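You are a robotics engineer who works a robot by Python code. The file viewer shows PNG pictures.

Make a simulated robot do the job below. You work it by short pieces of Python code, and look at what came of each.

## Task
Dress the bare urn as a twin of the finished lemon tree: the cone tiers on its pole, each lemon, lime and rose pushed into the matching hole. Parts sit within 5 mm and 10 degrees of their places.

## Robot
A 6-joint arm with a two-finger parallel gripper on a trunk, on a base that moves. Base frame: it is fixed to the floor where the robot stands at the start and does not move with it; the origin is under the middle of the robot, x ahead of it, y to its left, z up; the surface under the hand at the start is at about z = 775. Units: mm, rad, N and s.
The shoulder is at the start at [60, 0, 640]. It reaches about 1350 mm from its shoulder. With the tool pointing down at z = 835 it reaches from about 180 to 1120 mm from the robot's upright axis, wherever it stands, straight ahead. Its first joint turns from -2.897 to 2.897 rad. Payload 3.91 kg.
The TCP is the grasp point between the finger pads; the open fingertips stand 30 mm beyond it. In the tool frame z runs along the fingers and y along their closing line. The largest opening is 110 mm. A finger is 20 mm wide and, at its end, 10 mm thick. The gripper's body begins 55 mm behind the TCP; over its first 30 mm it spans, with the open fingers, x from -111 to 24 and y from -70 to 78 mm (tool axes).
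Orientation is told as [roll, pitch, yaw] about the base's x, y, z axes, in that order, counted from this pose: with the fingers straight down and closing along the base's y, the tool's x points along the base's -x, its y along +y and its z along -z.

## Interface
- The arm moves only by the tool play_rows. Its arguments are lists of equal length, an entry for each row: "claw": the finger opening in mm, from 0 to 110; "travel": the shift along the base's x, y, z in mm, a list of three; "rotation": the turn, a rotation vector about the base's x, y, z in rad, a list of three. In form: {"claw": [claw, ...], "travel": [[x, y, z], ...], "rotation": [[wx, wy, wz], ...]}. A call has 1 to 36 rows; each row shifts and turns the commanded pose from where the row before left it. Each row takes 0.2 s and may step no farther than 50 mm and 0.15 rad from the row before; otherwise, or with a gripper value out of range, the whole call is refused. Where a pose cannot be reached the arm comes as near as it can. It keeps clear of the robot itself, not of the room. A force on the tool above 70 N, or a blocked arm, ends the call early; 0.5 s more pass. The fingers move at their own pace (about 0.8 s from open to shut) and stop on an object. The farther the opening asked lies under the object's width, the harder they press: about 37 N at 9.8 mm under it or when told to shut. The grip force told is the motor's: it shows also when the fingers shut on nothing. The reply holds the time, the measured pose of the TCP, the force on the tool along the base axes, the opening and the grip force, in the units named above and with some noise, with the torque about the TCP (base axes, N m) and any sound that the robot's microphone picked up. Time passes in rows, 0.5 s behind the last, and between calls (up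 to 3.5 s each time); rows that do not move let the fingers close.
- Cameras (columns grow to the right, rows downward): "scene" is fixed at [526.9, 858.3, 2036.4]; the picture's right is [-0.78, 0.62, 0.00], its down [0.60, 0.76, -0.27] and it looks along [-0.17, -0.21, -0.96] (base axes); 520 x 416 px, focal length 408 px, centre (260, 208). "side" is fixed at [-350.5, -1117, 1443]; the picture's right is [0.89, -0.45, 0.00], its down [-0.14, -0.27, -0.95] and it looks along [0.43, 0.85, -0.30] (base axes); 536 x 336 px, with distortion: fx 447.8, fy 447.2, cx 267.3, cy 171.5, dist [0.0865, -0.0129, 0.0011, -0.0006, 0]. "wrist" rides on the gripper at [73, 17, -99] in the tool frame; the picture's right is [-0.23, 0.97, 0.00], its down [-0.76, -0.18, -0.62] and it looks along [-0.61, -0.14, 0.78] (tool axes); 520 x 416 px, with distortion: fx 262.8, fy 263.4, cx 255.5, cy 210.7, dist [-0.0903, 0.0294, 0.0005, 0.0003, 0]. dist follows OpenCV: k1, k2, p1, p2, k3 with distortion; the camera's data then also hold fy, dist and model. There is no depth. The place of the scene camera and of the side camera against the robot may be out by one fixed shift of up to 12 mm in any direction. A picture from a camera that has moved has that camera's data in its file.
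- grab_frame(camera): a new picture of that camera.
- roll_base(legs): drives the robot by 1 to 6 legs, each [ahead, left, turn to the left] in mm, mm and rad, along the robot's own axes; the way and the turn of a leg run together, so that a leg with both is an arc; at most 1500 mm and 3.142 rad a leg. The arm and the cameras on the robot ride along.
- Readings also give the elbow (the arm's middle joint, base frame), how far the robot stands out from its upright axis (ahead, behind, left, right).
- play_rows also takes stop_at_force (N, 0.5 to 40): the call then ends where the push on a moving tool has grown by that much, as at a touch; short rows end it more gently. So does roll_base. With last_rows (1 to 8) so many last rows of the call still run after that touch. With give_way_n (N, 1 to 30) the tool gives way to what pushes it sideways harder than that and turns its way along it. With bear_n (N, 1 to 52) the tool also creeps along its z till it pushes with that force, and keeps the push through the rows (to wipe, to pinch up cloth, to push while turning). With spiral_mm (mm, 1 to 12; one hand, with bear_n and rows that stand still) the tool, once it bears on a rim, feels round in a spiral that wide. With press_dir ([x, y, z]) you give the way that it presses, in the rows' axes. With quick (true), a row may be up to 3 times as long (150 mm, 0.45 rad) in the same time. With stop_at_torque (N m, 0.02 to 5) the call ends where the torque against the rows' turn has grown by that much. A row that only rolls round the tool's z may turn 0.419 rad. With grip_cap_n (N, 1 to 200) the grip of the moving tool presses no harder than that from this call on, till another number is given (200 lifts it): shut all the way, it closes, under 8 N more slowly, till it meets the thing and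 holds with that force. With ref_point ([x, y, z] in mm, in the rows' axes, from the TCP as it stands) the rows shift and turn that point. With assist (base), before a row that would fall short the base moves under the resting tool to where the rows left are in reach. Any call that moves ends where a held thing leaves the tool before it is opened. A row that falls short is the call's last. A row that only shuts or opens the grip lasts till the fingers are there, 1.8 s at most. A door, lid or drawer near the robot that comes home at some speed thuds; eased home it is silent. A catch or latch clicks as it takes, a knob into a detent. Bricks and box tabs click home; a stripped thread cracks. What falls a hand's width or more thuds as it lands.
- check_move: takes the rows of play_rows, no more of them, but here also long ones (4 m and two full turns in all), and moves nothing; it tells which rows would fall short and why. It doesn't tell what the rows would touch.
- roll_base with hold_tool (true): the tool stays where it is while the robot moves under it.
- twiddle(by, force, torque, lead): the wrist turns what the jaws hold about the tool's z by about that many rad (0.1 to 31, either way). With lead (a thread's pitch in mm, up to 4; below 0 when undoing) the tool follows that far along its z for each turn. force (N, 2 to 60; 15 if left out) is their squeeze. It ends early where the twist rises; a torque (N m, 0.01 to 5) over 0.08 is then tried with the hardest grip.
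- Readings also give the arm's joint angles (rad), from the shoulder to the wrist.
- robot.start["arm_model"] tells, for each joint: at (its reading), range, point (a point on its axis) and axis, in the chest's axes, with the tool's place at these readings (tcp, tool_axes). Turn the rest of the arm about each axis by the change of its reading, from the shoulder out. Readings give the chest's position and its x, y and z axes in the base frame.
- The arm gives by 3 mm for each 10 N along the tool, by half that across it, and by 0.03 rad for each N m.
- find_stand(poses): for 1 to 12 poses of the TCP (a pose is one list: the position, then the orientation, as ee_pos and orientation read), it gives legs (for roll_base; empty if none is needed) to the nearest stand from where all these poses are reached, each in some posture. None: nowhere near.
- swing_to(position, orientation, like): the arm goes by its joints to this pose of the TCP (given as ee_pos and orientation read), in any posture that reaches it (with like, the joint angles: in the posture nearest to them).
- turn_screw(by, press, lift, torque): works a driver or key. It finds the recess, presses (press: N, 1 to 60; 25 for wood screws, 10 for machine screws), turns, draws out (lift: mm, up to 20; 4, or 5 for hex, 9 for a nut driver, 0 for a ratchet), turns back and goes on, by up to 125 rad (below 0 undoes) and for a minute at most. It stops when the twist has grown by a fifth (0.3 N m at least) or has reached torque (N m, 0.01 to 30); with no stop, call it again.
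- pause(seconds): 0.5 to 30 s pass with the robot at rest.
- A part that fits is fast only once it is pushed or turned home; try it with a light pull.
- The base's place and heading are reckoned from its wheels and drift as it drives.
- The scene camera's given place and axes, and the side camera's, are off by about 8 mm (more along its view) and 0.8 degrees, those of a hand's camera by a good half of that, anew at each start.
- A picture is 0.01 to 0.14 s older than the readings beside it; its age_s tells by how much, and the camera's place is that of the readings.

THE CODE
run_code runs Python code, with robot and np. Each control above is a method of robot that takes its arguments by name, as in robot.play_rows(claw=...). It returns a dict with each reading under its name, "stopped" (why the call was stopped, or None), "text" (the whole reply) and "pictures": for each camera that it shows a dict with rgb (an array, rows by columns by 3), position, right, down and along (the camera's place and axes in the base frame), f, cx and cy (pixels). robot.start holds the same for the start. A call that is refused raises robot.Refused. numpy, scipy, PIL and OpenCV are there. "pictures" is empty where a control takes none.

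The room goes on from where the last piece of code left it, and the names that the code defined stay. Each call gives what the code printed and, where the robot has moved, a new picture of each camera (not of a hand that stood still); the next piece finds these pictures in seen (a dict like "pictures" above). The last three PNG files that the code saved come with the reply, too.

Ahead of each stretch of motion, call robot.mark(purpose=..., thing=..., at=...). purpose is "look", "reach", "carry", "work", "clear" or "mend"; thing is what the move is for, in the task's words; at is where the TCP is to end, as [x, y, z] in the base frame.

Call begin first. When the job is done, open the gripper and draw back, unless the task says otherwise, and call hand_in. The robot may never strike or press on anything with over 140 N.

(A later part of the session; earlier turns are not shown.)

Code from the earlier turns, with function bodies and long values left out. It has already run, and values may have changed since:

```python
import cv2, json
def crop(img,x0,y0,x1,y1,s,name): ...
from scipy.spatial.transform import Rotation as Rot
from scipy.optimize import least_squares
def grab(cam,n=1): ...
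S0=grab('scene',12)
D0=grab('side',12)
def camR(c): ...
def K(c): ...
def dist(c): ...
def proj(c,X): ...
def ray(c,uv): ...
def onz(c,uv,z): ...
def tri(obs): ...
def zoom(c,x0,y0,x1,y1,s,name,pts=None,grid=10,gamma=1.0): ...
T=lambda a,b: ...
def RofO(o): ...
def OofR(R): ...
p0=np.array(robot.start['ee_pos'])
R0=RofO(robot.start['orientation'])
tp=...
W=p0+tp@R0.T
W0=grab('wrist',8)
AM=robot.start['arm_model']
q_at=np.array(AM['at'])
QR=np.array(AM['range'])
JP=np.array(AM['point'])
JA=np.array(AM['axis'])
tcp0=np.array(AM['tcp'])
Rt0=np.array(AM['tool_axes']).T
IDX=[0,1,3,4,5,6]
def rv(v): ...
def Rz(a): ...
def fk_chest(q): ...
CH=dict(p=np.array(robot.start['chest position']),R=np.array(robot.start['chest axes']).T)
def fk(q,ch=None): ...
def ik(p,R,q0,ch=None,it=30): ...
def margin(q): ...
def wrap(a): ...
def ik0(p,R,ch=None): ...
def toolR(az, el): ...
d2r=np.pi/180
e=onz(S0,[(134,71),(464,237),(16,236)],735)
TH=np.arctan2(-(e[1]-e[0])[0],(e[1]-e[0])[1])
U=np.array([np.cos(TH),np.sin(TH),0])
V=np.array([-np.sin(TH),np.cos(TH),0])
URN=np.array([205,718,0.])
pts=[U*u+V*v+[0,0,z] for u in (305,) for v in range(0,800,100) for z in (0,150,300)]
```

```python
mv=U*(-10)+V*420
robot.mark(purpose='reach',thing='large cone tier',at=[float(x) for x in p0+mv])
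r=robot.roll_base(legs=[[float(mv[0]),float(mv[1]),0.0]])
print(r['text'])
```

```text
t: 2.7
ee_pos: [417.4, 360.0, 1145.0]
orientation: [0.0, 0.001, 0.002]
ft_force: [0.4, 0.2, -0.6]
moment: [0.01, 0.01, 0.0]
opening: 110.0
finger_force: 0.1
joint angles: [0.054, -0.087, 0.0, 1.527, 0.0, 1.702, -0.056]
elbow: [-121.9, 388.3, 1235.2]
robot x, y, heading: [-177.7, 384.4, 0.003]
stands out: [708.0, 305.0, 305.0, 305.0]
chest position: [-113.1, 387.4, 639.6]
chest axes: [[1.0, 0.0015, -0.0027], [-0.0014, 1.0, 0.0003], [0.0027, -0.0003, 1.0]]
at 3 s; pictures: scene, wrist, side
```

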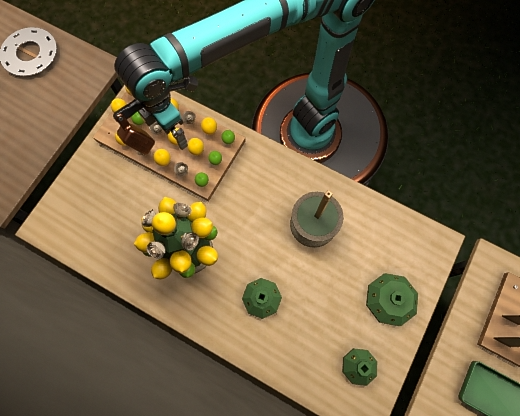

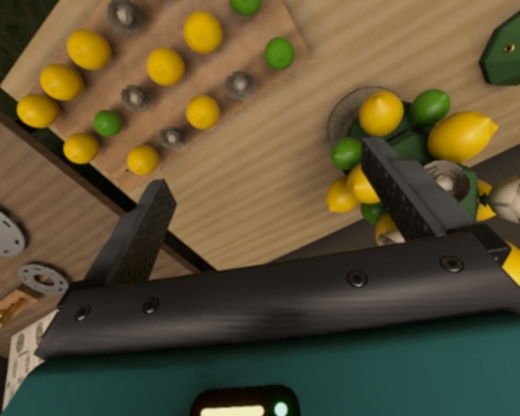

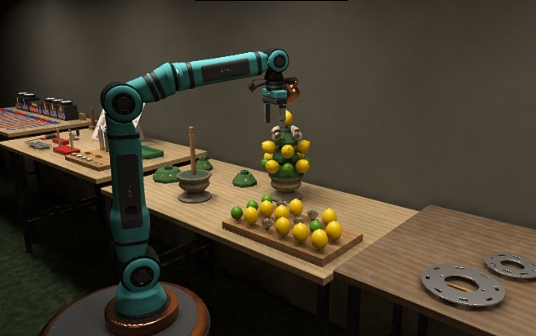

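```python
last=r
CH=dict(p=np.array(r['chest position']),R=np.array(r['chest axes']).T)
for i in range(5):
    c=robot.grab_frame(camera='wrist')['pictures']['wrist']; print(c['position'],np.round(c['along']*1e4),np.round(c['right']*1e4),c['age_s'])
print(repr(r['ee_pos']),repr(r['orientation']))
def grab(cam,n=1):
    ims=[];ps=[];Rs=[]
    for i in range(n):
        p=robot.grab_frame(camera=cam)['pictures'][cam]
        ims.append(p['rgb'].astype(np.float32)); ps.append(p['position']); Rs.append(camR(p))
    q=dict(p); q['f32']=np.mean(ims,0); q['rgb']=np.clip(q['f32']+0.5,0,255).astype(np.uint8)
    q['position']=np.mean(ps,0); u,s,vt=np.linalg.svd(np.mean(Rs,0)); q['right'],q['down'],q['along']=u@vt
    return q
W1=grab('wrist',8); S1=grab('scene',8); D1=grab('side',8)
for c,rr in ((W0,robot.start),(W1,r)):
    R=RofO(rr['orientation']); print(R.T@(c['position']-np.array(rr['ee_pos']))); print(np.round(camR(c)@R*1000))
zoom(D1,165,118,265,210,9,'a.png',gamma=0.7)
zoom(D1,235,40,315,135,9,'b.png',gamma=0.6)
zoom(S1,105,35,205,165,8,'c.png',gamma=0.6)
```

```text
[ 343.6  376.1 1241.4] [ 6051. -1417. -7834.] [2258. 9741.  -18.] 0.101
[ 343.6  376.1 1241.4] [ 6051. -1417. -7834.] [2258. 9741.  -18.] 0.101
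[ 343.6  376.1 1241.4] [ 6051. -1417. -7834.] [2258. 9741.  -18.] 0.101
[ 343.6  376.1 1241.4] [ 6051. -1417. -7834.] [2258. 9741.  -18.] 0.101
[ 343.6  376.1 1241.4] [ 6051. -1417. -7834.] [2258. 9741.  -18.] 0.101
[417.4, 360.0, 1145.0] [0.0, 0.001, 0.002]
[ 74.1   16.7  -99.03]
[[-226.  974.    1.]
 [-763. -177. -622.]
 [-606. -142.  783.]]
[ 73.86  16.25 -96.33]
[[-228.  974.    2.]
 [-763. -177. -622.]
 [-606. -143.  783.]]
at 3 s; pictures: a.png, b.png, c.png
```

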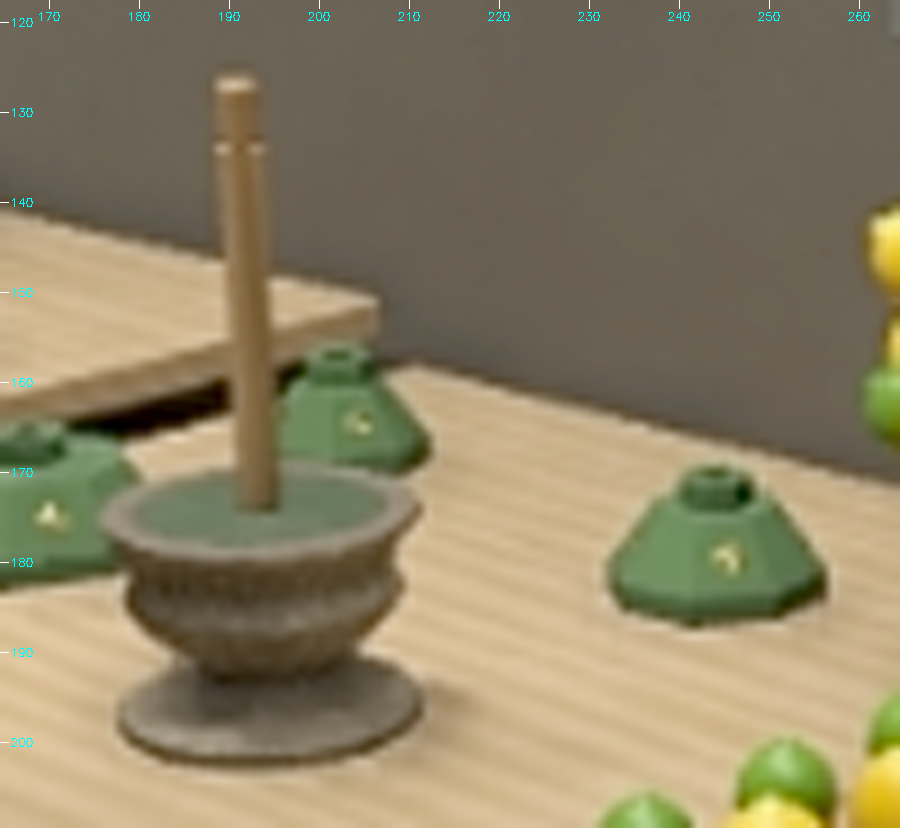

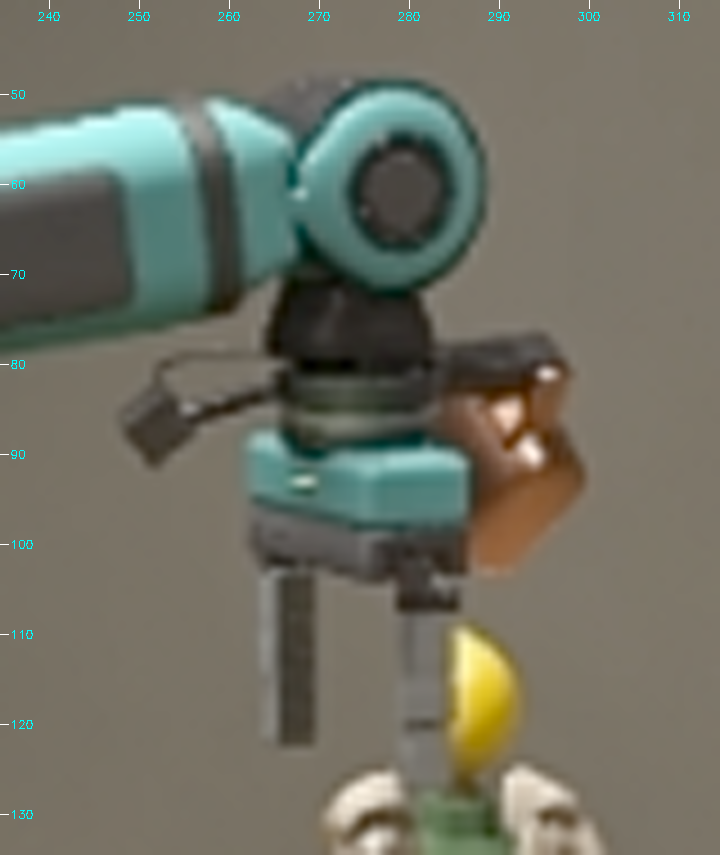

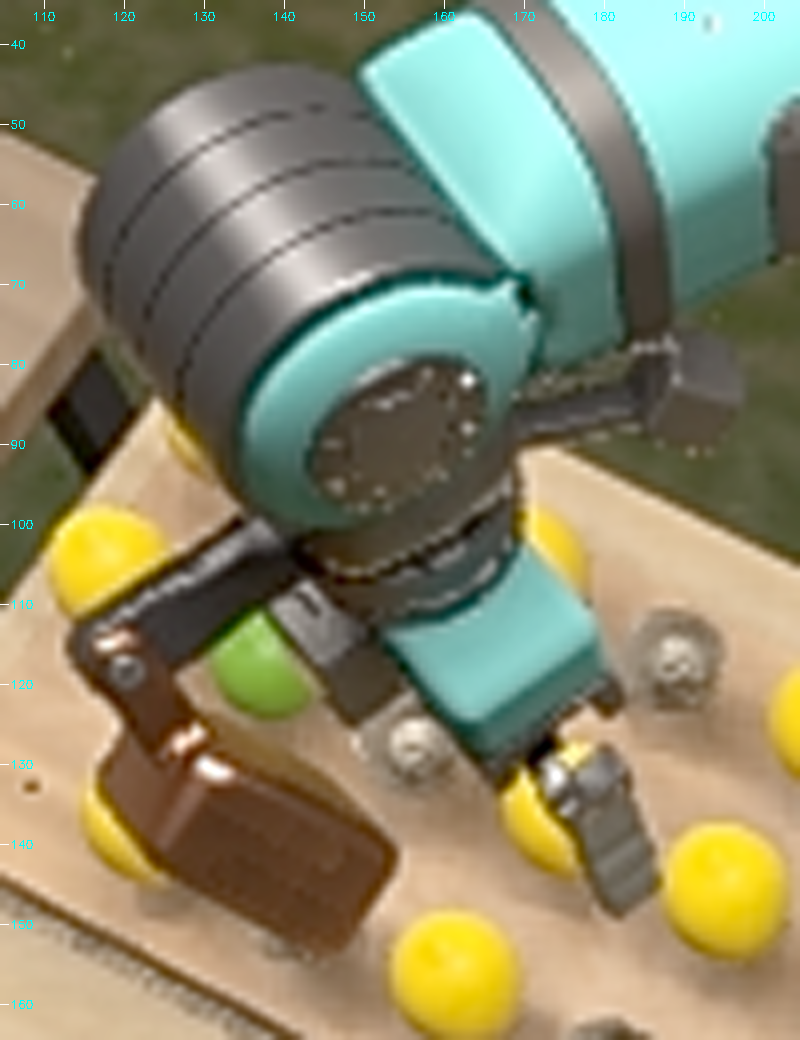

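```python
from scipy.interpolate import CubicSpline, PchipInterpolator
import pickle,time
def boxpts(lo,hi,step=12):
    ax=[np.linspace(l,h,max(2,int(np.ceil((h-l)/step))+1)) for l,h in zip(lo,hi)]
    G=np.stack(np.meshgrid(*ax,indexing='ij'),-1).reshape(-1,3)
    m=np.any(np.isclose(G,lo)|np.isclose(G,hi),1); return G[m]
_body=np.vstack([boxpts([-24,-70,-105],[24,70,-55],16)])
_box=boxpts([-111,-8,-135],[-50,78,-55],20); _box=_box[~((_box[:,0]<-95)&(_box[:,2]>-65))]
def handpts(w):
    f=np.vstack([boxpts([-10,w/2,5],[10,w/2+10,30],10),boxpts([-10,w/2,-55],[10,w/2+16,5],15)])
    return dict(finger=(np.vstack([f,f*[1,-1,1]]),0),body=(_body,0),box=(_box,0),cam=(np.array([[83,19,-112.]]),20),
                strut=(np.linspace([35,8,-128],[83,19,-112],5),8),neck=(np.linspace([0,0,-115.],[0,0,-165],4),42))
def robotpts(p,R,w,q):
    out={k:(P@R.T+p,rad) for k,(P,rad) in handpts(w).items()}
    if q is not None:
        _,_,pts,axs=fk(q)
        wc=p-205*R[:,2]
        out['wrist']=(np.array([wc+axs[4]*s for s in(-20,0,20)]),58)
        out['fore']=(np.vstack([np.linspace(pts[3],wc,10),np.linspace(pts[2],pts[3],4)]),55)
        out['upper']=(np.linspace(pts[1],pts[2],12),68)
    return out
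def sd_cyl(P,c,rad,z0,z1):
    a=np.hypot(P[:,0]-c[0],P[:,1]-c[1])-rad; b=np.maximum(z0-P[:,2],P[:,2]-z1)
    return np.where((a<0)&(b<0),np.maximum(a,b),np.hypot(np.maximum(a,0),np.maximum(b,0)))
def sd_cone(P,c,r0,r1,z0,z1):
    rr=np.hypot(P[:,0]-c[0],P[:,1]-c[1]); e=np.array([r1-r0,z1-z0]); L=np.linalg.norm(e); e=e/L
    t=np.clip((rr-r0)*e[0]+(P[:,2]-z0)*e[1],0,L); d=np.hypot(rr-r0-t*e[0],P[:,2]-z0-t*e[1])
    d=np.minimum(d,np.hypot(np.maximum(rr-r1,0),P[:,2]-z1)); d=np.minimum(d,np.hypot(np.maximum(rr-r0,0),P[:,2]-z0))
    ins=(P[:,2]>z0)&(P[:,2]<z1)&(rr<r0+(r1-r0)*(P[:,2]-z0)/(z1-z0))
    return np.where(ins,-d,d)
def sd_caps(P,a,b,rad):
    ab=b-a; t=np.clip((P-a)@ab/max(ab@ab,1e-9),0,1); return np.linalg.norm(P-a-t[:,None]*ab,axis=1)-rad
def sd_box(P,u0,u1,v0,v1,z0,z1):
    Q=np.c_[P@U,P@V,P[:,2]]; d=np.maximum(np.array([u0,v0,z0])-Q,Q-np.array([u1,v1,z1]))
    return np.linalg.norm(np.maximum(d,0),axis=1)+np.minimum(d.max(1),0)
OBS={}
OBS['table']=(sd_box,(265,970,-240,1040,700,733))
OBS['table2']=(sd_box,(265,970,-1400,-260,700,778))
OBS['table3']=(sd_box,(265,970,1060,2200,700,790))
OBS['rack']=(sd_box,(315,565,-215,252,730,835))
OBS['model_lo']=(sd_cyl,((570,534),140,730,1000)); OBS['model_mid']=(sd_cyl,((570,534),90,1000,1055)); OBS['model_top']=(sd_cyl,((570,534),32,1055,1125))
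OBS['urn']=(sd_cyl,((205,718),78,730,838)); OBS['pole']=(sd_cyl,((205,718),12,830,1048))
OBS['big']=(sd_cone,((174,1055),82,55,733,780)); OBS['mid']=(sd_cone,((487,800),62,30,733,780)); OBS['small']=(sd_cone,((390,1150),56,22,733,780))
def clearance(p,R,w,q,skip=(),extra=None):
    RP=robotpts(p,R,w,q)
    if extra: RP.update({k:(P@R.T+p,rad) for k,(P,rad) in extra.items()})
    names=list(RP); P=np.vstack([RP[k][0] for k in names]); rad=np.concatenate([np.full(len(RP[k][0]),RP[k][1]) for k in names]); lab=np.concatenate([[i]*len(RP[k][0]) for i,k in enumerate(names)])
    res={}
    for n,(f,a) in OBS.items():
        if n in skip: continue
        d=f(P,*a)-rad
        for i,k in enumerate(names):
            if (k,n) in skip: continue
            res[(k,n)]=d[lab==i].min()
    return res
def checkpath(poses,ws,skip=(),extra=None,q0=None,top=4,verbose=True):
    q=np.array(last['joint angles'] if q0 is None else q0,float); worst={}; qs=[]
    ws=np.broadcast_to(ws,len(poses))
    for i,(p,R) in enumerate(poses):
        q,e=ik(p,R,q); qs.append(q)
        if e>1e-3 and verbose: print('ik fail',i,e)
        for k,d in clearance(p,R,ws[i],q,skip,extra).items():
            if k not in worst or d<worst[k][0]: worst[k]=(d,i)
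    qs=np.array(qs); w=sorted(worst.items(),key=lambda t:t[1][0])
    if verbose:
        print('n',len(poses),'joint margin %.2f'%min(margin(x) for x in qs),'min q6 %.2f'%qs[:,5].min(),'max dq %.2f'%(np.abs(np.diff(qs,axis=0)).max() if len(qs)>1 else 0),'q end',qs[-1])
        print('  ',[(k[0]+'/'+k[1],round(float(d),1),i) for k,(d,i) in w[:top]])
    return qs,w
def curve(wps,n=400):
    # wps: rows of x,y,z,az,el ; smooth, shape-preserving curve through them
    wps=np.array(wps,float)
    seg=np.maximum(np.linalg.norm(np.diff(wps[:,:3],axis=0),axis=1)/45,np.hypot(np.diff(wps[:,3]),np.diff(wps[:,4]))/0.135)
    s=np.r_[0,np.cumsum(np.maximum(seg,1e-3)**0.75)]
    return PchipInterpolator(s,wps)(np.linspace(0,s[-1],n))
def timed(C,vmax=44,wmax=0.135,acc=0.34,v0=0,v1=0):
    Rs=Rot.from_matrix([toolR(c[3],c[4]) for c in C])
    ds=np.maximum(np.linalg.norm(np.diff(C[:,:3],axis=0),axis=1)/vmax,(Rs[1:]*Rs[:-1].inv()).magnitude()/wmax)+1e-9
    S=np.r_[0,np.cumsum(ds)]
    v=np.minimum(1,np.minimum(np.sqrt(v0**2+2*acc*S+1e-4),np.sqrt(v1**2+2*acc*(S[-1]-S)+1e-4)))
    t=np.r_[0,np.cumsum(ds/((v[1:]+v[:-1])/2))]
    n=max(1,int(np.ceil(t[-1]))); tt=np.linspace(0,t[-1],n+1)[1:]
    return np.stack([np.interp(tt,t,C[:,j]) for j in range(5)],1)
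def toposes(Cs): return [(c[:3].copy(),toolR(c[3],c[4])) for c in Cs]
CMD=dict(p=np.array([417.4,360.0,1145.0]),R=RofO([0,0.0005,0.001]),c=np.array([417.4,360,1145,np.pi,np.pi/2]),w=110.)
LOG=[]
def meas(r):
    return np.array(r['ee_pos'],float),RofO(r['orientation'])
def play(poses,ws,quiet=False,**kw):
    global last
    ws=list(np.broadcast_to(ws,len(poses)).astype(float))
    for a in range(0,len(poses),36):
        tr=[];ro=[];p=CMD['p'];R=CMD['R']
        for pp,RR in poses[a:a+36]:
            tr.append([round(float(x),3) for x in pp-p]); ro.append([round(float(x),6) for x in Rot.from_matrix(RR@R.T).as_rotvec()]); p,R=pp,RR
        r=robot.play_rows(claw=[round(x,1) for x in ws[a:a+36]],travel=tr,rotation=ro,**kw); last=r
        CMD.update(p=np.array(p),R=np.array(R),w=ws[min(a+35,len(ws)-1)])
        LOG.append(dict(cp=CMD['p'].copy(),cR=CMD['R'].copy(),r={k:v for k,v in r.items() if k!='pictures'},cam={k:v for k,v in r['pictures'].get('wrist',{}).items() if k!='rgb'} if r.get('pictures') else None))
        if r['stopped']:
            print('STOPPED',r['stopped']); print(r['text']); CMD['p'],CMD['R']=meas(r); break
    mp,mR=meas(r)
    if not quiet: print('t',r['t'],'pos',mp,'d',mp-p,'drot(mrad)',1000*Rot.from_matrix(mR@R.T).as_rotvec(),'F',r['ft_force'],'M',r['moment'],'open',r['opening'],r['finger_force'],[ (k,r[k]) for k in r if 'sound' in k or 'heard' in k])
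    return r
e=onz(S0,[(384.5,272.8),(403.5,276),(417.5,293),(416,313),(401,325),(379,321.8),(365.8,304),(367.5,285)],743)
print(e.mean(0),[round(float(np.degrees(np.arctan2(*(e[i]-e[i-1])[[1,0]]))%45),1) for i in range(8)])
azb=402.5*d2r; elb=40*d2r
gb=np.array([174,1055,783.]); pre=gb-toolR(azb,elb)[:,2]*60+[0,0,60]
C=curve([CMD['c'],[330,640,1150,265*d2r,80*d2r],[200,900,1060,355*d2r,55*d2r],[*pre,azb,elb]])
Cs=timed(C); checkpath(toposes(Cs),110)
for i in range(0,len(Cs),2):
    p,R=toposes(Cs)[i]; cc=dict(W1); cc['position']=p+R@[73.5,16.7,-98.5]; M=(camR(W1)@RofO(last['orientation']))@R.T; cc['right'],cc['down'],cc['along']=M
    print(i,Cs[i,:3].round(),(Cs[i,3:]/d2r).round(),proj(cc,[[205,718,1046],[205,718,834],[174,1055,788],[487,800,788],[390,1150,788]]).round().astype(int).tolist())
```

```text
[ 164.66 1058.17  743.  ] [40.7, 42.0, 43.0, 41.5, 42.4, 43.6, 41.4, 42.5]
n 33 joint margin 0.20 min q6 0.51 max dq 0.14 q end [-1.31 -0.    0.    2.07 -1.01  0.51 -1.8 ]
   [('finger/pole', 39.5, 19), ('finger/big', 75.0, 32), ('finger/model_mid', 87.7, 8), ('box/model_top', 105.6, 2)]
0 [ 416.  365. 1145.] [181.  90.] [[4025041, -3752544], [1000, -805], [15169, -12174], [532, 61], [1980, -623]]
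2 [ 407.  400. 1147.] [192.  89.] [[24448, -17556], [633, -221], [2139, -1002], [478, 119], [851, 13]]
4 [ 393.  452. 1148.] [207.  88.] [[1295, -329], [504, -20], [742, 6], [414, 173], [588, 170]]
6 [ 378.  503. 1149.] [222.  86.] [[649, 70], [451, 56], [567, 141], [356, 205], [491, 236]]
8 [ 362.  552. 1150.] [237.  84.] [[529, 147], [410, 100], [489, 205], [302, 221], [418, 277]]
10 [ 345.  600. 1150.] [252.  82.] [[463, 180], [377, 125], [428, 245], [253, 221], [352, 302]]
12 [ 327.  647. 1150.] [267.  80.] [[415, 191], [350, 137], [373, 271], [209, 207], [291, 314]]
14 [ 308.  692. 1146.] [282.  77.] [[383, 187], [332, 141], [325, 287], [174, 180], [233, 314]]
16 [ 287.  736. 1136.] [297.  73.] [[370, 172], [323, 140], [281, 295], [153, 142], [179, 303]]
18 [ 264.  778. 1122.] [311.  69.] [[379, 147], [327, 137], [242, 293], [152, 96], [133, 277]]
20 [ 242.  820. 1105.] [326.  64.] [[418, 118], [344, 135], [212, 282], [175, 50], [100, 236]]
22 [ 220.  860. 1084.] [341.  59.] [[496, 95], [374, 139], [194, 262], [224, 12], [89, 183]]
24 [ 200.  900. 1060.] [355.  55.] [[659, 82], [416, 154], [190, 238], [293, -9], [104, 127]]
26 [ 181.  939. 1024.] [370.  51.] [[2626, -105], [476, 186], [200, 215], [379, -14], [142, 75]]
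28 [162. 977. 969.] [384.  46.] [[3118387253, 155020714], [578, 245], [221, 196], [497, -13], [198, 27]]
30 [ 146. 1012.  907.] [398.  42.] [[-3995, -720], [1062, 457], [252, 181], [744, -41], [270, -17]]
32 [ 140. 1024.  882.] [402.  40.] [[-744, -74], [2782, 1177], [268, 176], [1055, -110], [305, -35]]
at 3 s; pictures: none, as the robot has not moved
```

```python
HE_R=camR(W1)@RofO([0,0.0005,0.001]); HE_t=np.array([73.5,16.7,-98.5])
def wcam(p,R,he=None):
    t,M=he or (HE_t,HE_R)
    cc={k:W1[k] for k in('f','fy','cx','cy','dist')}; cc['position']=p+R@t; cc['right'],cc['down'],cc['along']=M@R.T; return cc
azb=402.1*d2r
pre=gb-toolR(azb,elb)[:,2]*50+[0,0,50]
C=curve([CMD['c'],[225,660,1150,275*d2r,80*d2r],[150,900,1070,355*d2r,55*d2r],[*pre,azb,elb]])
Cs=timed(C); checkpath(toposes(Cs),110)
for i in range(0,len(Cs),2):
    cc=wcam(*toposes(Cs)[i])
    print(i,Cs[i,:3].round(),(Cs[i,3:]/d2r).round(),proj(cc,[[205,718,1046],[205,718,834],[174,1055,788],[487,800,788],[390,1150,788]]).round().clip(-999,999).astype(int).tolist())
Cfull=C
```

```text
n 33 joint margin 0.19 min q6 0.50 max dq 0.16 q end [-1.31  0.02  0.    2.08 -1.06  0.5  -1.74]
   [('finger/big', 58.3, 32), ('finger/pole', 67.9, 19), ('box/table', 95.3, 32), ('box/big', 97.2, 32)]
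0 [ 414.  364. 1145.] [181.  90.] [[999, -999], [980, -769], [999, -999], [531, 63], [999, -596]]
2 [ 388.  398. 1147.] [192.  90.] [[999, -999], [601, -165], [999, -747], [474, 128], [813, 37]]
4 [ 351.  447. 1148.] [207.  89.] [[832, -28], [482, 21], [680, 51], [404, 188], [567, 186]]
6 [ 317.  495. 1149.] [222.  87.] [[547, 150], [422, 95], [533, 166], [339, 223], [468, 250]]
8 [ 286.  543. 1150.] [237.  86.] [[447, 205], [371, 134], [454, 223], [278, 238], [390, 288]]
10 [ 258.  590. 1150.] [253.  84.] [[372, 225], [327, 151], [389, 258], [220, 235], [321, 309]]
12 [ 235.  637. 1150.] [268.  81.] [[313, 219], [293, 151], [331, 276], [168, 214], [255, 315]]
14 [ 215.  684. 1149.] [283.  79.] [[273, 189], [271, 138], [281, 280], [128, 176], [195, 306]]
16 [ 197.  729. 1143.] [297.  75.] [[257, 144], [265, 122], [238, 278], [105, 125], [141, 285]]
18 [ 180.  773. 1131.] [312.  70.] [[274, 89], [276, 105], [204, 268], [108, 68], [97, 252]]
20 [ 166.  817. 1114.] [326.  65.] [[331, 36], [304, 96], [182, 250], [142, 15], [72, 204]]
22 [ 155.  859. 1094.] [341.  60.] [[431, 2], [348, 98], [175, 228], [204, -21], [73, 150]]
24 [ 150.  901. 1069.] [355.  55.] [[607, -12], [403, 119], [184, 207], [285, -34], [101, 100]]
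26 [ 148.  942. 1029.] [370.  50.] [[999, -355], [474, 159], [203, 193], [380, -31], [147, 57]]
28 [146. 982. 965.] [384.  46.] [[-999, 999], [596, 231], [227, 184], [509, -27], [204, 16]]
30 [ 146. 1017.  893.] [397.  41.] [[-999, -210], [999, 579], [255, 180], [827, -81], [273, -27]]
32 [ 146. 1029.  865.] [402.  40.] [[-402, 17], [999, 999], [266, 179], [999, -210], [305, -47]]
at 3 s; pictures: none, as the robot has not moved
```

```python
VIEWS=[]
def snap(tag,n=6,fixed=False):
    w=grab('wrist',n); w['tag']=tag; w['ee']=meas(last); w['cmd']=(CMD['p'].copy(),CMD['R'].copy()); w['q']=np.array(last['joint angles']); w['open']=last['opening']; w['F']=np.array(last['ft_force'])
    if fixed: w['scene']=grab('scene',n); w['side']=grab('side',n)
    VIEWS.append(w); return w
w=snap('stand',fixed=True)
def gocurve(C,w1=None,wspan=(0.0,1.0),tkw={},**kw):
    Cs=timed(C,**tkw); w0=CMD['w']; w1=w0 if w1 is None else w1
    ws=w0+(w1-w0)*np.clip((np.arange(1,len(Cs)+1)/len(Cs)-wspan[0])/(wspan[1]-wspan[0]),0,1)
    r=play(toposes(Cs),ws,**kw); CMD['c']=Cs[-1].copy()
    if r['stopped']: CMD['c'][:3]=CMD['p']
    return r
i1=np.argmin(abs(Cfull[:,3]-248*d2r)); i2=np.argmin(abs(Cfull[:,3]-300*d2r)); i3=np.argmin(abs(Cfull[:,3]-352*d2r))
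robot.mark(purpose='reach',thing='large cone tier',at=[174,1055,795])
gocurve(Cfull[:i1+1]); a=snap('way1',fixed=True)
gocurve(Cfull[i1:i2+1]); b=snap('way2',fixed=True)
zoom(a,0,0,520,320,2,'a.png',grid=20,gamma=0.7); zoom(b,0,0,520,320,2,'b.png',grid=20,gamma=0.7)
for v in VIEWS:
    p,R=v['ee']; pf,Rf,_,_=fk(v['q']); print(v['tag'],'ee-cmd',p-v['cmd'][0],'cam-cmd',v['position']-v['cmd'][1]@HE_t-v['cmd'][0],'fk-cmd',pf-v['cmd'][0])
```

```text
t 6.4 pos [ 265.8  576.  1151. ] d [-0.83  0.16  1.13] drot(mrad) [-2.92  0.11  2.92] F [0.9, 0.2, 0.9] M [-0.01, -0.01, -0.02] open 110.0 0.0 []
t 8.9 pos [ 194.2  736.8 1141.6] d [0.23 0.27 0.72] drot(mrad) [-4.57  0.69 -0.82] F [-0.1, -0.1, -0.5] M [0.02, -0.01, 0.02] open 110.0 0.1 []
stand ee-cmd [0. 0. 0.] cam-cmd [-0.33 -0.53 -2.14] fk-cmd [-1.84 -0.54  2.03]
way1 ee-cmd [-0.83  0.16  1.13] cam-cmd [-2.15  0.36  0.6 ] fk-cmd [-2.77 -0.29  2.91]
way2 ee-cmd [0.23 0.27 0.72] cam-cmd [-1.79  1.39  0.11] fk-cmd [-1.17 -0.6   1.89]
at 9 s; pictures: scene, wrist, side, a.png, b.png
```

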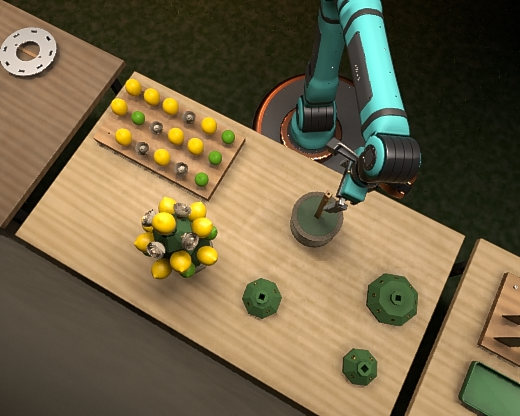

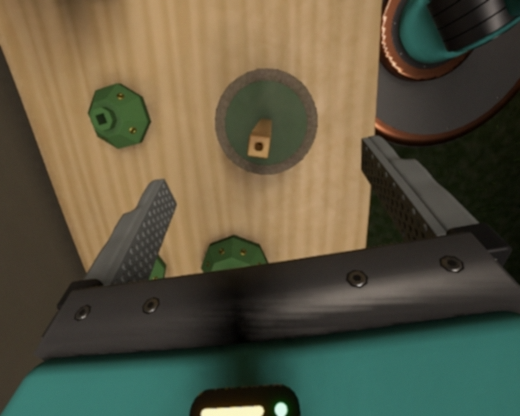

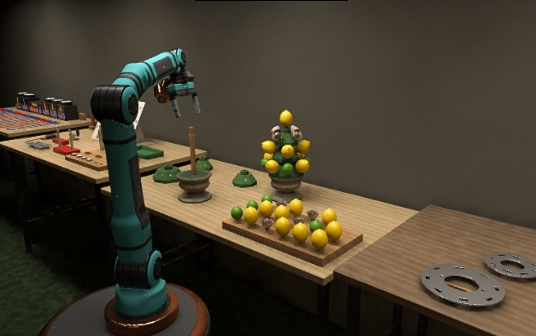

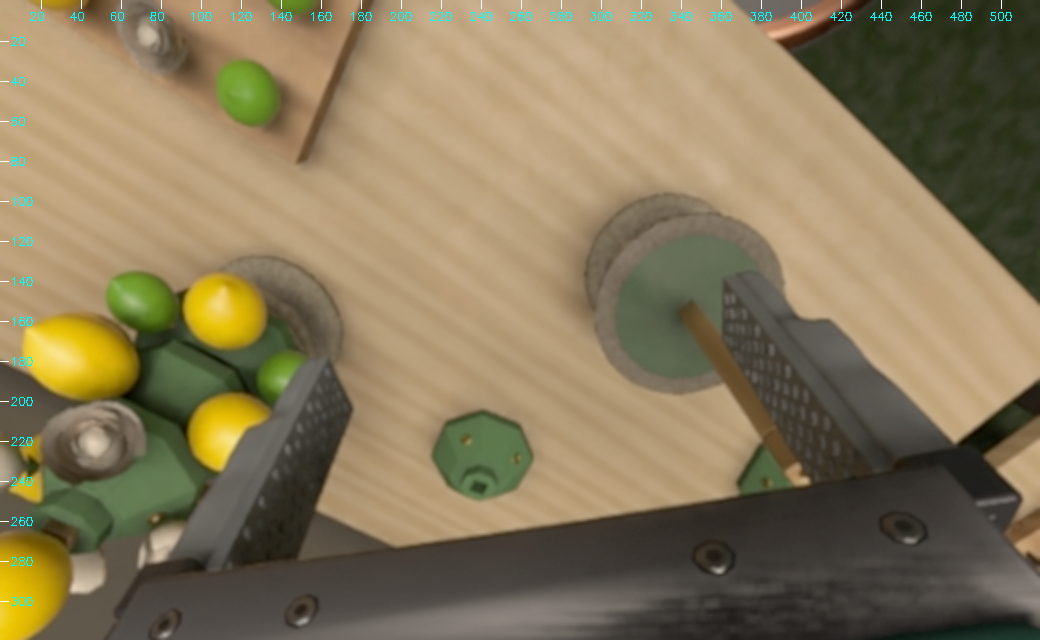

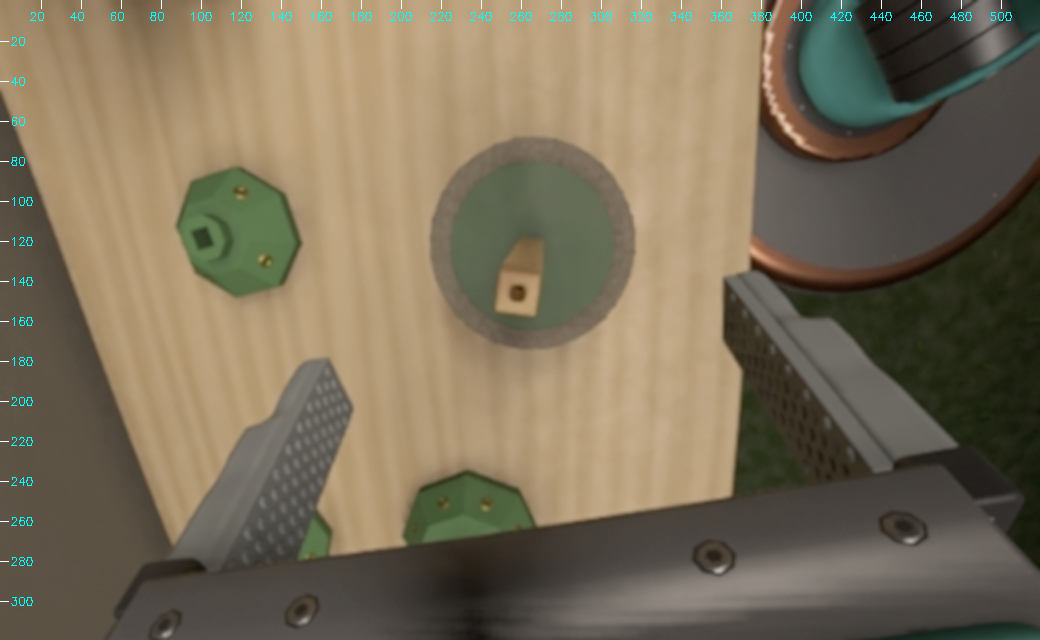

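```python
gocurve(Cfull[i2:i3+1],w1=95); a=snap('way3',fixed=True)
i4=np.argmin(abs(Cfull[:,2]-885))
gocurve(Cfull[i3:i4+1],w1=76); b=snap('prebig',fixed=True)
zoom(a,0,0,520,320,2,'a.png',grid=20,gamma=0.7); zoom(b,130,50,400,290,4,'b.png',grid=20,gamma=0.7)
for v in VIEWS:
    p,R=v['ee']; pf,Rf,_,_=fk(v['q']); print(v['tag'],'ee-cmd',p-v['cmd'][0],'cam-cmd',v['position']-v['cmd'][1]@HE_t-v['cmd'][0],'fk-cmd',pf-v['cmd'][0],'cam in tool',R.T@(v['position']-p),1000*Rot.from_matrix(HE_R.T@camR(v)@R).as_rotvec())
```

```text
t 11.7 pos [ 149.6  890.4 1075.5] d [-1.08 -0.28 -0.2 ] drot(mrad) [-0.89 -0.36  2.  ] F [-0.1, -0.7, 0.0] M [-0.01, 0.0, 0.03] open 95.0 0.1 []
t 14.2 pos [ 143.3 1021.4  883.9] d [-2.31  0.57 -0.41] drot(mrad) [-0.83  5.22  4.12] F [0.6, -0.5, 0.1] M [-0.01, -0.02, -0.01] open 75.8 0.0 []
stand ee-cmd [0. 0. 0.] cam-cmd [-0.33 -0.53 -2.14] fk-cmd [-1.84 -0.54  2.03] cam in tool [ 73.86  16.25 -96.33] [ 0.   0.5 -1. ]
way1 ee-cmd [-0.83  0.16  1.13] cam-cmd [-2.15  0.36  0.6 ] fk-cmd [-2.77 -0.29  2.91] cam in tool [ 73.97  18.08 -97.77] [ 2.71  2.77 -1.43]
way2 ee-cmd [0.23 0.27 0.72] cam-cmd [-1.79  1.39  0.11] fk-cmd [-1.17 -0.6   1.89] cam in tool [ 71.79  18.19 -98.15] [ 1.99  0.67 -1.07]
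way3 ee-cmd [-1.08 -0.28 -0.2 ] cam-cmd [-1.49 -1.19 -1.76] fk-cmd [-2.53 -2.39  1.88] cam in tool [ 72.42  17.78 -97.33] [ 3.68  3.65 -1.54]
prebig ee-cmd [-2.31  0.57 -0.41] cam-cmd [-2.22 -0.99 -1.62] fk-cmd [-3.24 -1.88  1.9 ] cam in tool [ 71.53  17.54 -98.8 ] [ 4.3   1.67 -0.03]
at 14 s; pictures: scene, wrist, side, a.png, b.png
```

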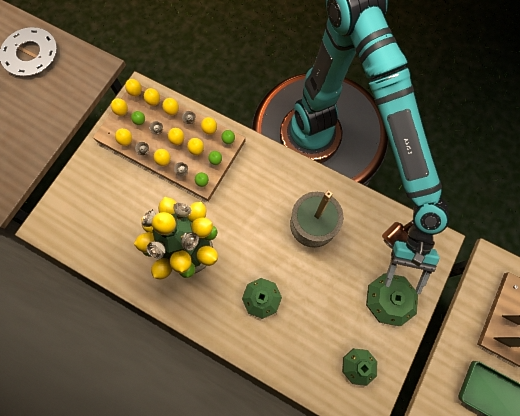

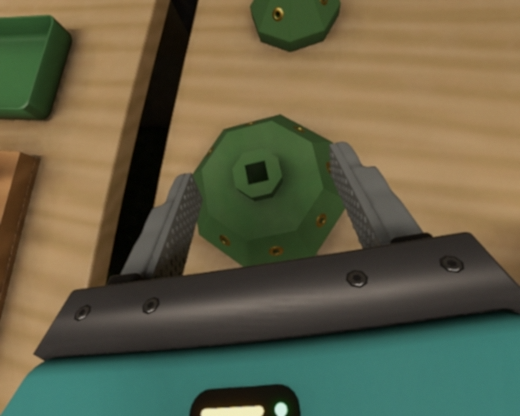

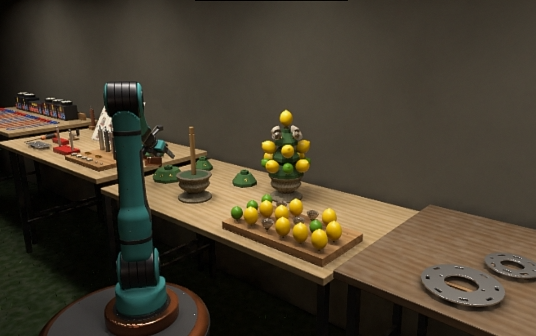

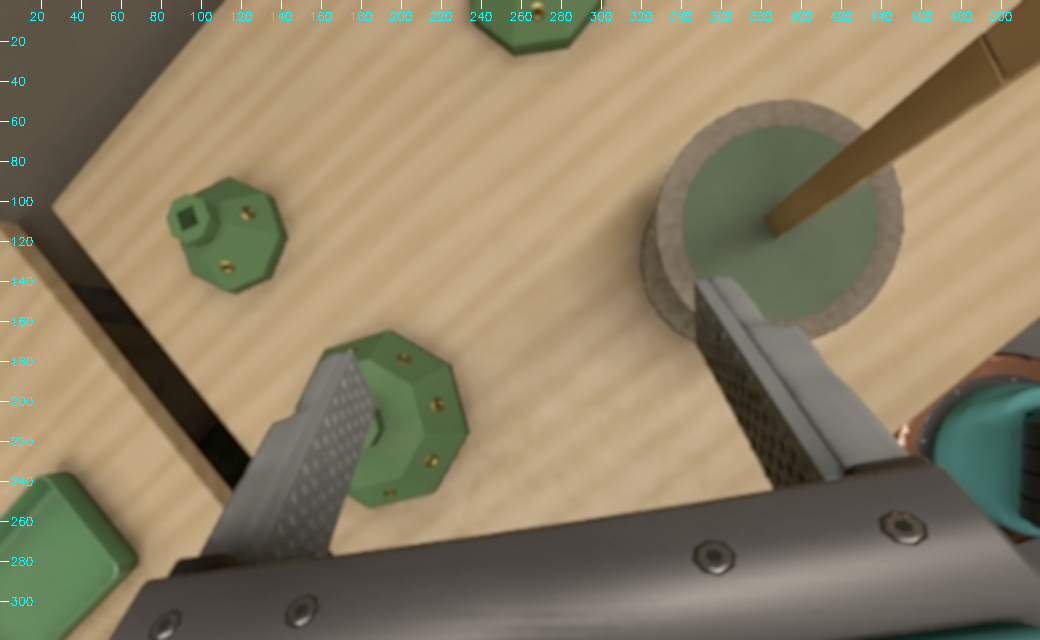

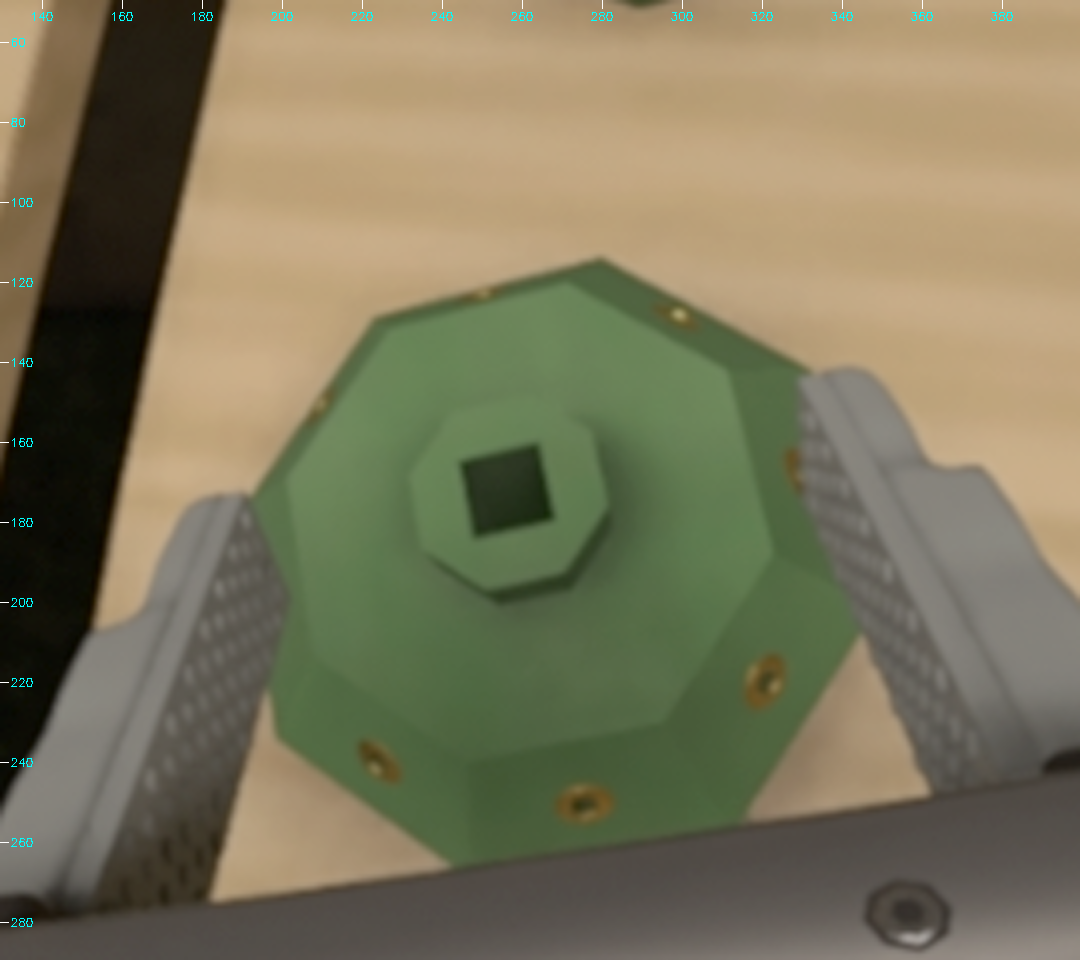

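```python
from scipy.ndimage import map_coordinates, gaussian_filter
def rod(v): return cv2.Rodrigues(np.array(v,float))[0]
# nominal mount from the readings
def nominal():
    t=np.mean([v['ee'][1].T@(v['position']-v['ee'][0]) for v in VIEWS],0)
    M=Rot.from_matrix([camR(v)@v['ee'][1] for v in VIEWS]).mean().as_matrix(); return t,M
NT,NM=nominal(); print(NT)
def toolmeas(v):
    Rc=camR(v).T@NM; R=Rot.from_matrix([Rc,v['ee'][1]]).mean().as_matrix()
    return ((v['position']-R@NT)+v['ee'][0])/2,R
PAR={}; PRI={}
def setp(n,val,sig):
    PAR[n]=np.array(val,float); PRI[n]=(np.array(val,float),np.broadcast_to(np.array(sig,float),np.shape(val)).copy())
setp('he',np.zeros(6),[3,3,3,.008,.008,.008]); setp('scene',np.zeros(6),[15,15,15,.02,.02,.02]); setp('side',np.zeros(6),[15,15,15,.02,.02,.02])
setp('zt',[730],[20])
# tier shape: a0,h0,a1,h1,ac,h2,b,hh
setp('big_s',[76,10,52,45,19,58,8,27],8); setp('mid_s',[58,10,32,46,19,58,8,27],8); setp('small_s',[50,10,22,50,19,62,8,30],8)
setp('big_p',[165,1058,42.1*d2r],[20,20,.1]); setp('mid_p',[483,803,27.4*d2r],[20,20,.1]); setp('small_p',[385,1150,88*d2r],[20,20,.1])
setp('urn',[203,718,834,76,62,1046,7.2,TH,74,738],[20,20,20,8,8,20,2,.1,8,20]) # x,y,zfoam,Rrim,Rfoam,ztop,halfw,yaw,Rfoot,zfoot
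def viewpose(v,P):
    p,R=v['tm']; d=P.get('v_'+v['tag'],np.zeros(6)); return p+d[:3],rod(d[3:])@R
def hecal(P): return NT+P['he'][:3], NM@rod(P['he'][3:]).T
def camof(name,P):
    if name in('scene','side'):
        c0=S0 if name=='scene' else D0; c={k:c0[k] for k in c0 if k not in('rgb','f32')}; d=P[name]
        c['position']=c0['position']+d[:3]; c['right'],c['down'],c['along']=camR(c0)@rod(d[3:]).T; return c
    v=VD[name]; return wcam(*viewpose(v,P),he=hecal(P))
VD={}
def addview(v):
    v['tm']=toolmeas(v); VD[v['tag']]=v; setp('v_'+v['tag'],np.zeros(6),[.6,.6,.6,.0015,.0015,.0015])
for v in VIEWS: addview(v)
HOLEK={'big':range(8),'mid':(1,3,5,7),'small':(0,2,4,6)}
C8=np.cos(np.pi/8)
def ring(a,h): 
    t=np.pi/8+np.arange(8)*np.pi/4; return np.c_[a/C8*np.cos(t),a/C8*np.sin(t),np.full(8,h)]
def sq(b,h):
    t=np.pi/4+np.arange(4)*np.pi/2; return np.c_[b*2**.5*np.cos(t),b*2**.5*np.sin(t),np.full(4,h)]
def holeloc(s,k):
    a0,h0,a1,h1,ac,h2,b,hh=s[:8]; a=a0+(a1-a0)*(hh-h0)/(h1-h0); t=k*np.pi/4
    n=np.array([h1-h0,a0-a1]); n/=np.linalg.norm(n); N=np.array([n[0]*np.cos(t),n[0]*np.sin(t),n[1]])
    return np.array([a*np.cos(t),a*np.sin(t),hh]),N
def tierpose(n,P): x,y,a=P[n+'_p']; return np.array([x,y,P['zt'][0]]),Rz(a)
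def tierlocal(s):
    a0,h0,a1,h1,ac,h2,b,hh=s[:8]; return np.vstack([ring(a0,0),ring(a0,h0),ring(a1,h1),ring(ac,h1),ring(ac,h2),sq(b,h2)])
def T2(n,P,X): t,R=tierpose(n,P); return X@R.T+t
# hand-picked points for a first fit
def near(view,X,uv):
    pp=proj(camof(view,PAR),X); return int(np.argmin(np.linalg.norm(pp-uv,axis=1)))
PTS=[]
def tv(n,i): return lambda P: T2(n,P,tierlocal(P[n+'_s'])[i])
def th(n,k): return lambda P: T2(n,P,holeloc(P[n+'_s'],k)[0])
def tc(n): return lambda P: T2(n,P,np.array([0,0,P[n+'_s'][5]]))
def addring(view,n,off,cnt,uvs):
    X=T2(n,PAR,tierlocal(PAR[n+'_s'])[off:off+cnt])
    for uv in uvs: PTS.append((view,tv(n,off+near(view,X,uv)),np.array(uv)))
def addholes(view,n,uvs):
    ks=list(HOLEK[n]); X=np.array([th(n,k)(PAR) for k in ks])
    for uv in uvs: PTS.append((view,th(n,ks[near(view,X,uv)]),np.array(uv)))
addring('prebig','big',40,4,[(244.5,164.7),(264,160.5),(267.8,179),(248.2,183.8)])
addring('prebig','big',32,8,[(252,197),(271,193),(281.5,175)])
addring('prebig','big',16,8,[(225.5,132),(270.8,120),(311.5,142),(322.8,187.3),(295.5,230),(247,239.5),(201,170)])
addring('prebig','big',8,8,[(223.3,129),(280,113.8),(199,234)])
addholes('prebig','big',[(299,128),(320.8,220),(275.3,250.3),(223.8,239.8)])
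addholes('way3','big',[(201.3,178.7),(218.2,201.7),(215.2,229.8),(194.2,246)]); addholes('way2','big',[(221,251),(242.8,251.5)])
addholes('scene','big',[(381,281.3),(373.5,294.3),(378.2,310.2),(392.5,319.5),(407.8,315.8),(410.2,286),(395.8,277.5)])
addholes('way3','small',[(123.5,106.2),(112.8,133)]); addholes('scene','small',[(353,357),(370.5,358),(370,378),(351.7,375.5)]); addholes('prebig','small',[(278,14)])
addholes('way2','mid',[(119.6,95.6),(131.8,129.8)]); addholes('way1','mid',[(232.4,219.4),(258,228.6)]); addholes('scene','mid',[(255.3,283),(274.5,290.5),(267.5,311),(248,303.3)]); addholes('way3','mid',[(268,5.5)])
for vw,n,uv in [('scene','big',(397.7,297.4)),('side','big',(167.8,165.6)),('scene','mid',(261.5,296.2)),('side','mid',(244.3,170.6)),('way2','mid',(101,118.3)),('way1','mid',(238.8,242.5)),('scene','small',(364,368)),('side','small',(202.2,157)),('way3','small',(93,108.3))]: PTS.append((vw,tc(n),np.array(uv)))
ptop=lambda P:np.array([*P['urn'][:2],P['urn'][5]]); pbase=lambda P:P['urn'][:3]
for vw,f,uv in [('scene',ptop,(328.2,193.4)),('side',ptop,(190.7,126.8)),('way2',ptop,(258.4,145.8)),('scene',pbase,(317.2,216)),('side',pbase,(193.2,173.8)),('way2',pbase,(265.7,120.5)),('way3',pbase,(389.5,110))]: PTS.append((vw,f,np.array(uv)))
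def solve(free,resfun,loss='soft_l1',verbose=True):
    sizes=[PAR[n].size for n in free]; sg=np.concatenate([PRI[n][1] for n in free]); mu=np.concatenate([PRI[n][0] for n in free])
    def unpack(x):
        P=dict(PAR); y=mu+x*sg; i=0
        for n,s in zip(free,sizes): P[n]=y[i:i+s]; i+=s
        return P
    def f(x):
        r=resfun(unpack(x)); r=np.sign(r)*np.sqrt(2*(np.sqrt(1+r*r)-1)) if loss else r
        return np.r_[r,x]
    x0=(np.concatenate([PAR[n] for n in free])-mu)/sg
    o=least_squares(f,x0,method='lm',x_scale=1.0,max_nfev=40*(len(x0)+1),xtol=1e-6,ftol=1e-6)
    PAR.update(unpack(o.x)); sd=np.sqrt(np.diag(np.linalg.inv(o.jac.T@o.jac)))*sg; i=0; SD={}
    for n,s in zip(free,sizes): SD[n]=sd[i:i+s]; i+=s
    return SD
def respts(P):
    cams={}; out=[]
    for vw,f,uv in PTS:
        if vw not in cams: cams[vw]=camof(vw,P)
        out.append((proj(cams[vw],f(P))[0]-uv)/0.5)
    return np.concatenate(out)
SD=solve(list(PAR),respts)
np.set_printoptions(precision=3)
for n in PAR: print(n,PAR[n],'+-',SD[n].round(2))
print((respts(PAR)*.5).reshape(-1,2).round(1).tolist())
```

```text
[ 72.71  17.57 -97.67]
he [ 1.988 -2.713 -0.232  0.002  0.001 -0.002] +- [1.83 1.29 2.14 0.   0.   0.  ]
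scene [ 3.489  3.227 -2.887 -0.006 -0.    -0.01 ] +- [7.62 7.6  4.96 0.01 0.01 0.  ]
side [ 3.506 -4.149  0.308  0.007 -0.003  0.008] +- [10.7  12.39 11.62  0.01  0.01  0.01]
zt [742.266] +- [4.02]
big_s [75.14  10.043 50.241 46.587 17.893 58.069  7.759 28.18 ] +- [0.92 2.98 0.51 2.81 0.49 2.9  0.27 2.74]
mid_s [57.956  9.968 31.953 45.966 19.    60.461  8.    28.593] +- [6.81 7.4  6.62 7.31 8.   3.02 8.   2.98]
small_s [48.939  9.265 21.131 49.398 19.    61.103  8.    27.331] +- [6.36 7.26 6.94 7.51 8.   2.89 8.   2.79]
big_p [ 172.321 1056.557    0.721] +- [1.1  1.78 0.  ]
mid_p [482.562 801.767   0.534] +- [2.18 1.81 0.01]
small_p [ 382.527 1137.502    1.571] +- [2.02 2.35 0.02]
urn [ 204.073  723.184  846.914   76.      62.    1059.562    7.2      0.399   74.     738.   ] +- [ 1.19  1.08  3.31  8.    8.    3.52  2.    0.1   8.   20.  ]
v_stand [0. 0. 0. 0. 0. 0.] +- [0.6 0.6 0.6 0.  0.  0. ]
v_way1 [-0.084 -0.176 -0.138 -0.001  0.    -0.   ] +- [0.58 0.58 0.59 0.   0.   0.  ]
v_way2 [ 0.267  0.041 -0.132  0.     0.     0.   ] +- [0.53 0.55 0.57 0.   0.   0.  ]
v_way3 [-0.536  0.205  0.108  0.     0.001  0.   ] +- [0.5  0.52 0.56 0.   0.   0.  ]
v_prebig [ 0.337 -0.059  0.131  0.    -0.     0.   ] +- [0.56 0.57 0.57 0.   0.   0.  ]
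[[1.5, 2.6], [0.2, 2.3], [0.1, 1.6], [-2.2, -16.5], [0.1, -0.4], [9.0, -15.7], [-5.2, -14.7], [1.2, -0.3], [0.2, 0.0], [-0.4, -0.2], [-0.0, 0.4], [-0.1, -0.1], [-0.8, 0.6], [0.1, -0.8], [0.0, -0.2], [-0.2, -0.0], [-0.2, -0.0], [-0.4, 0.8], [0.0, -0.2], [0.4, 0.2], [0.7, 0.2], [-0.3, 0.3], [0.0, -0.0], [-0.0, -0.0], [0.0, 0.1], [-0.0, 0.0], [0.1, -0.2], [-0.1, -0.3], [0.0, 0.2], [0.0, 0.3], [0.0, -0.1], [0.1, -0.1], [-0.1, 0.0], [0.2, -0.0], [0.1, -0.3], [0.0, 0.1], [-0.3, -0.4], [-0.1, 0.6], [-0.2, -0.4], [0.2, 0.0], [-0.1, -0.1], [-0.1, -0.3], [0.3, 0.1], [0.0, -0.5], [-0.2, 0.0], [0.1, 0.4], [0.3, 0.3], [0.1, -0.2], [-0.0, -0.1], [-0.2, -0.4], [-0.2, 0.1], [-0.3, 0.3], [-0.1, 0.1], [-0.2, -0.0], [0.0, 0.1], [0.1, -0.0], [0.0, 0.3], [0.1, -0.3], [0.0, 0.4], [0.0, 0.0], [0.2, -0.1], [-0.2, -0.3], [-0.1, -0.9], [0.1, 0.1], [-0.2, 3.1], [0.2, 0.6]]
at 14 s; pictures: none, as the robot has not moved
```

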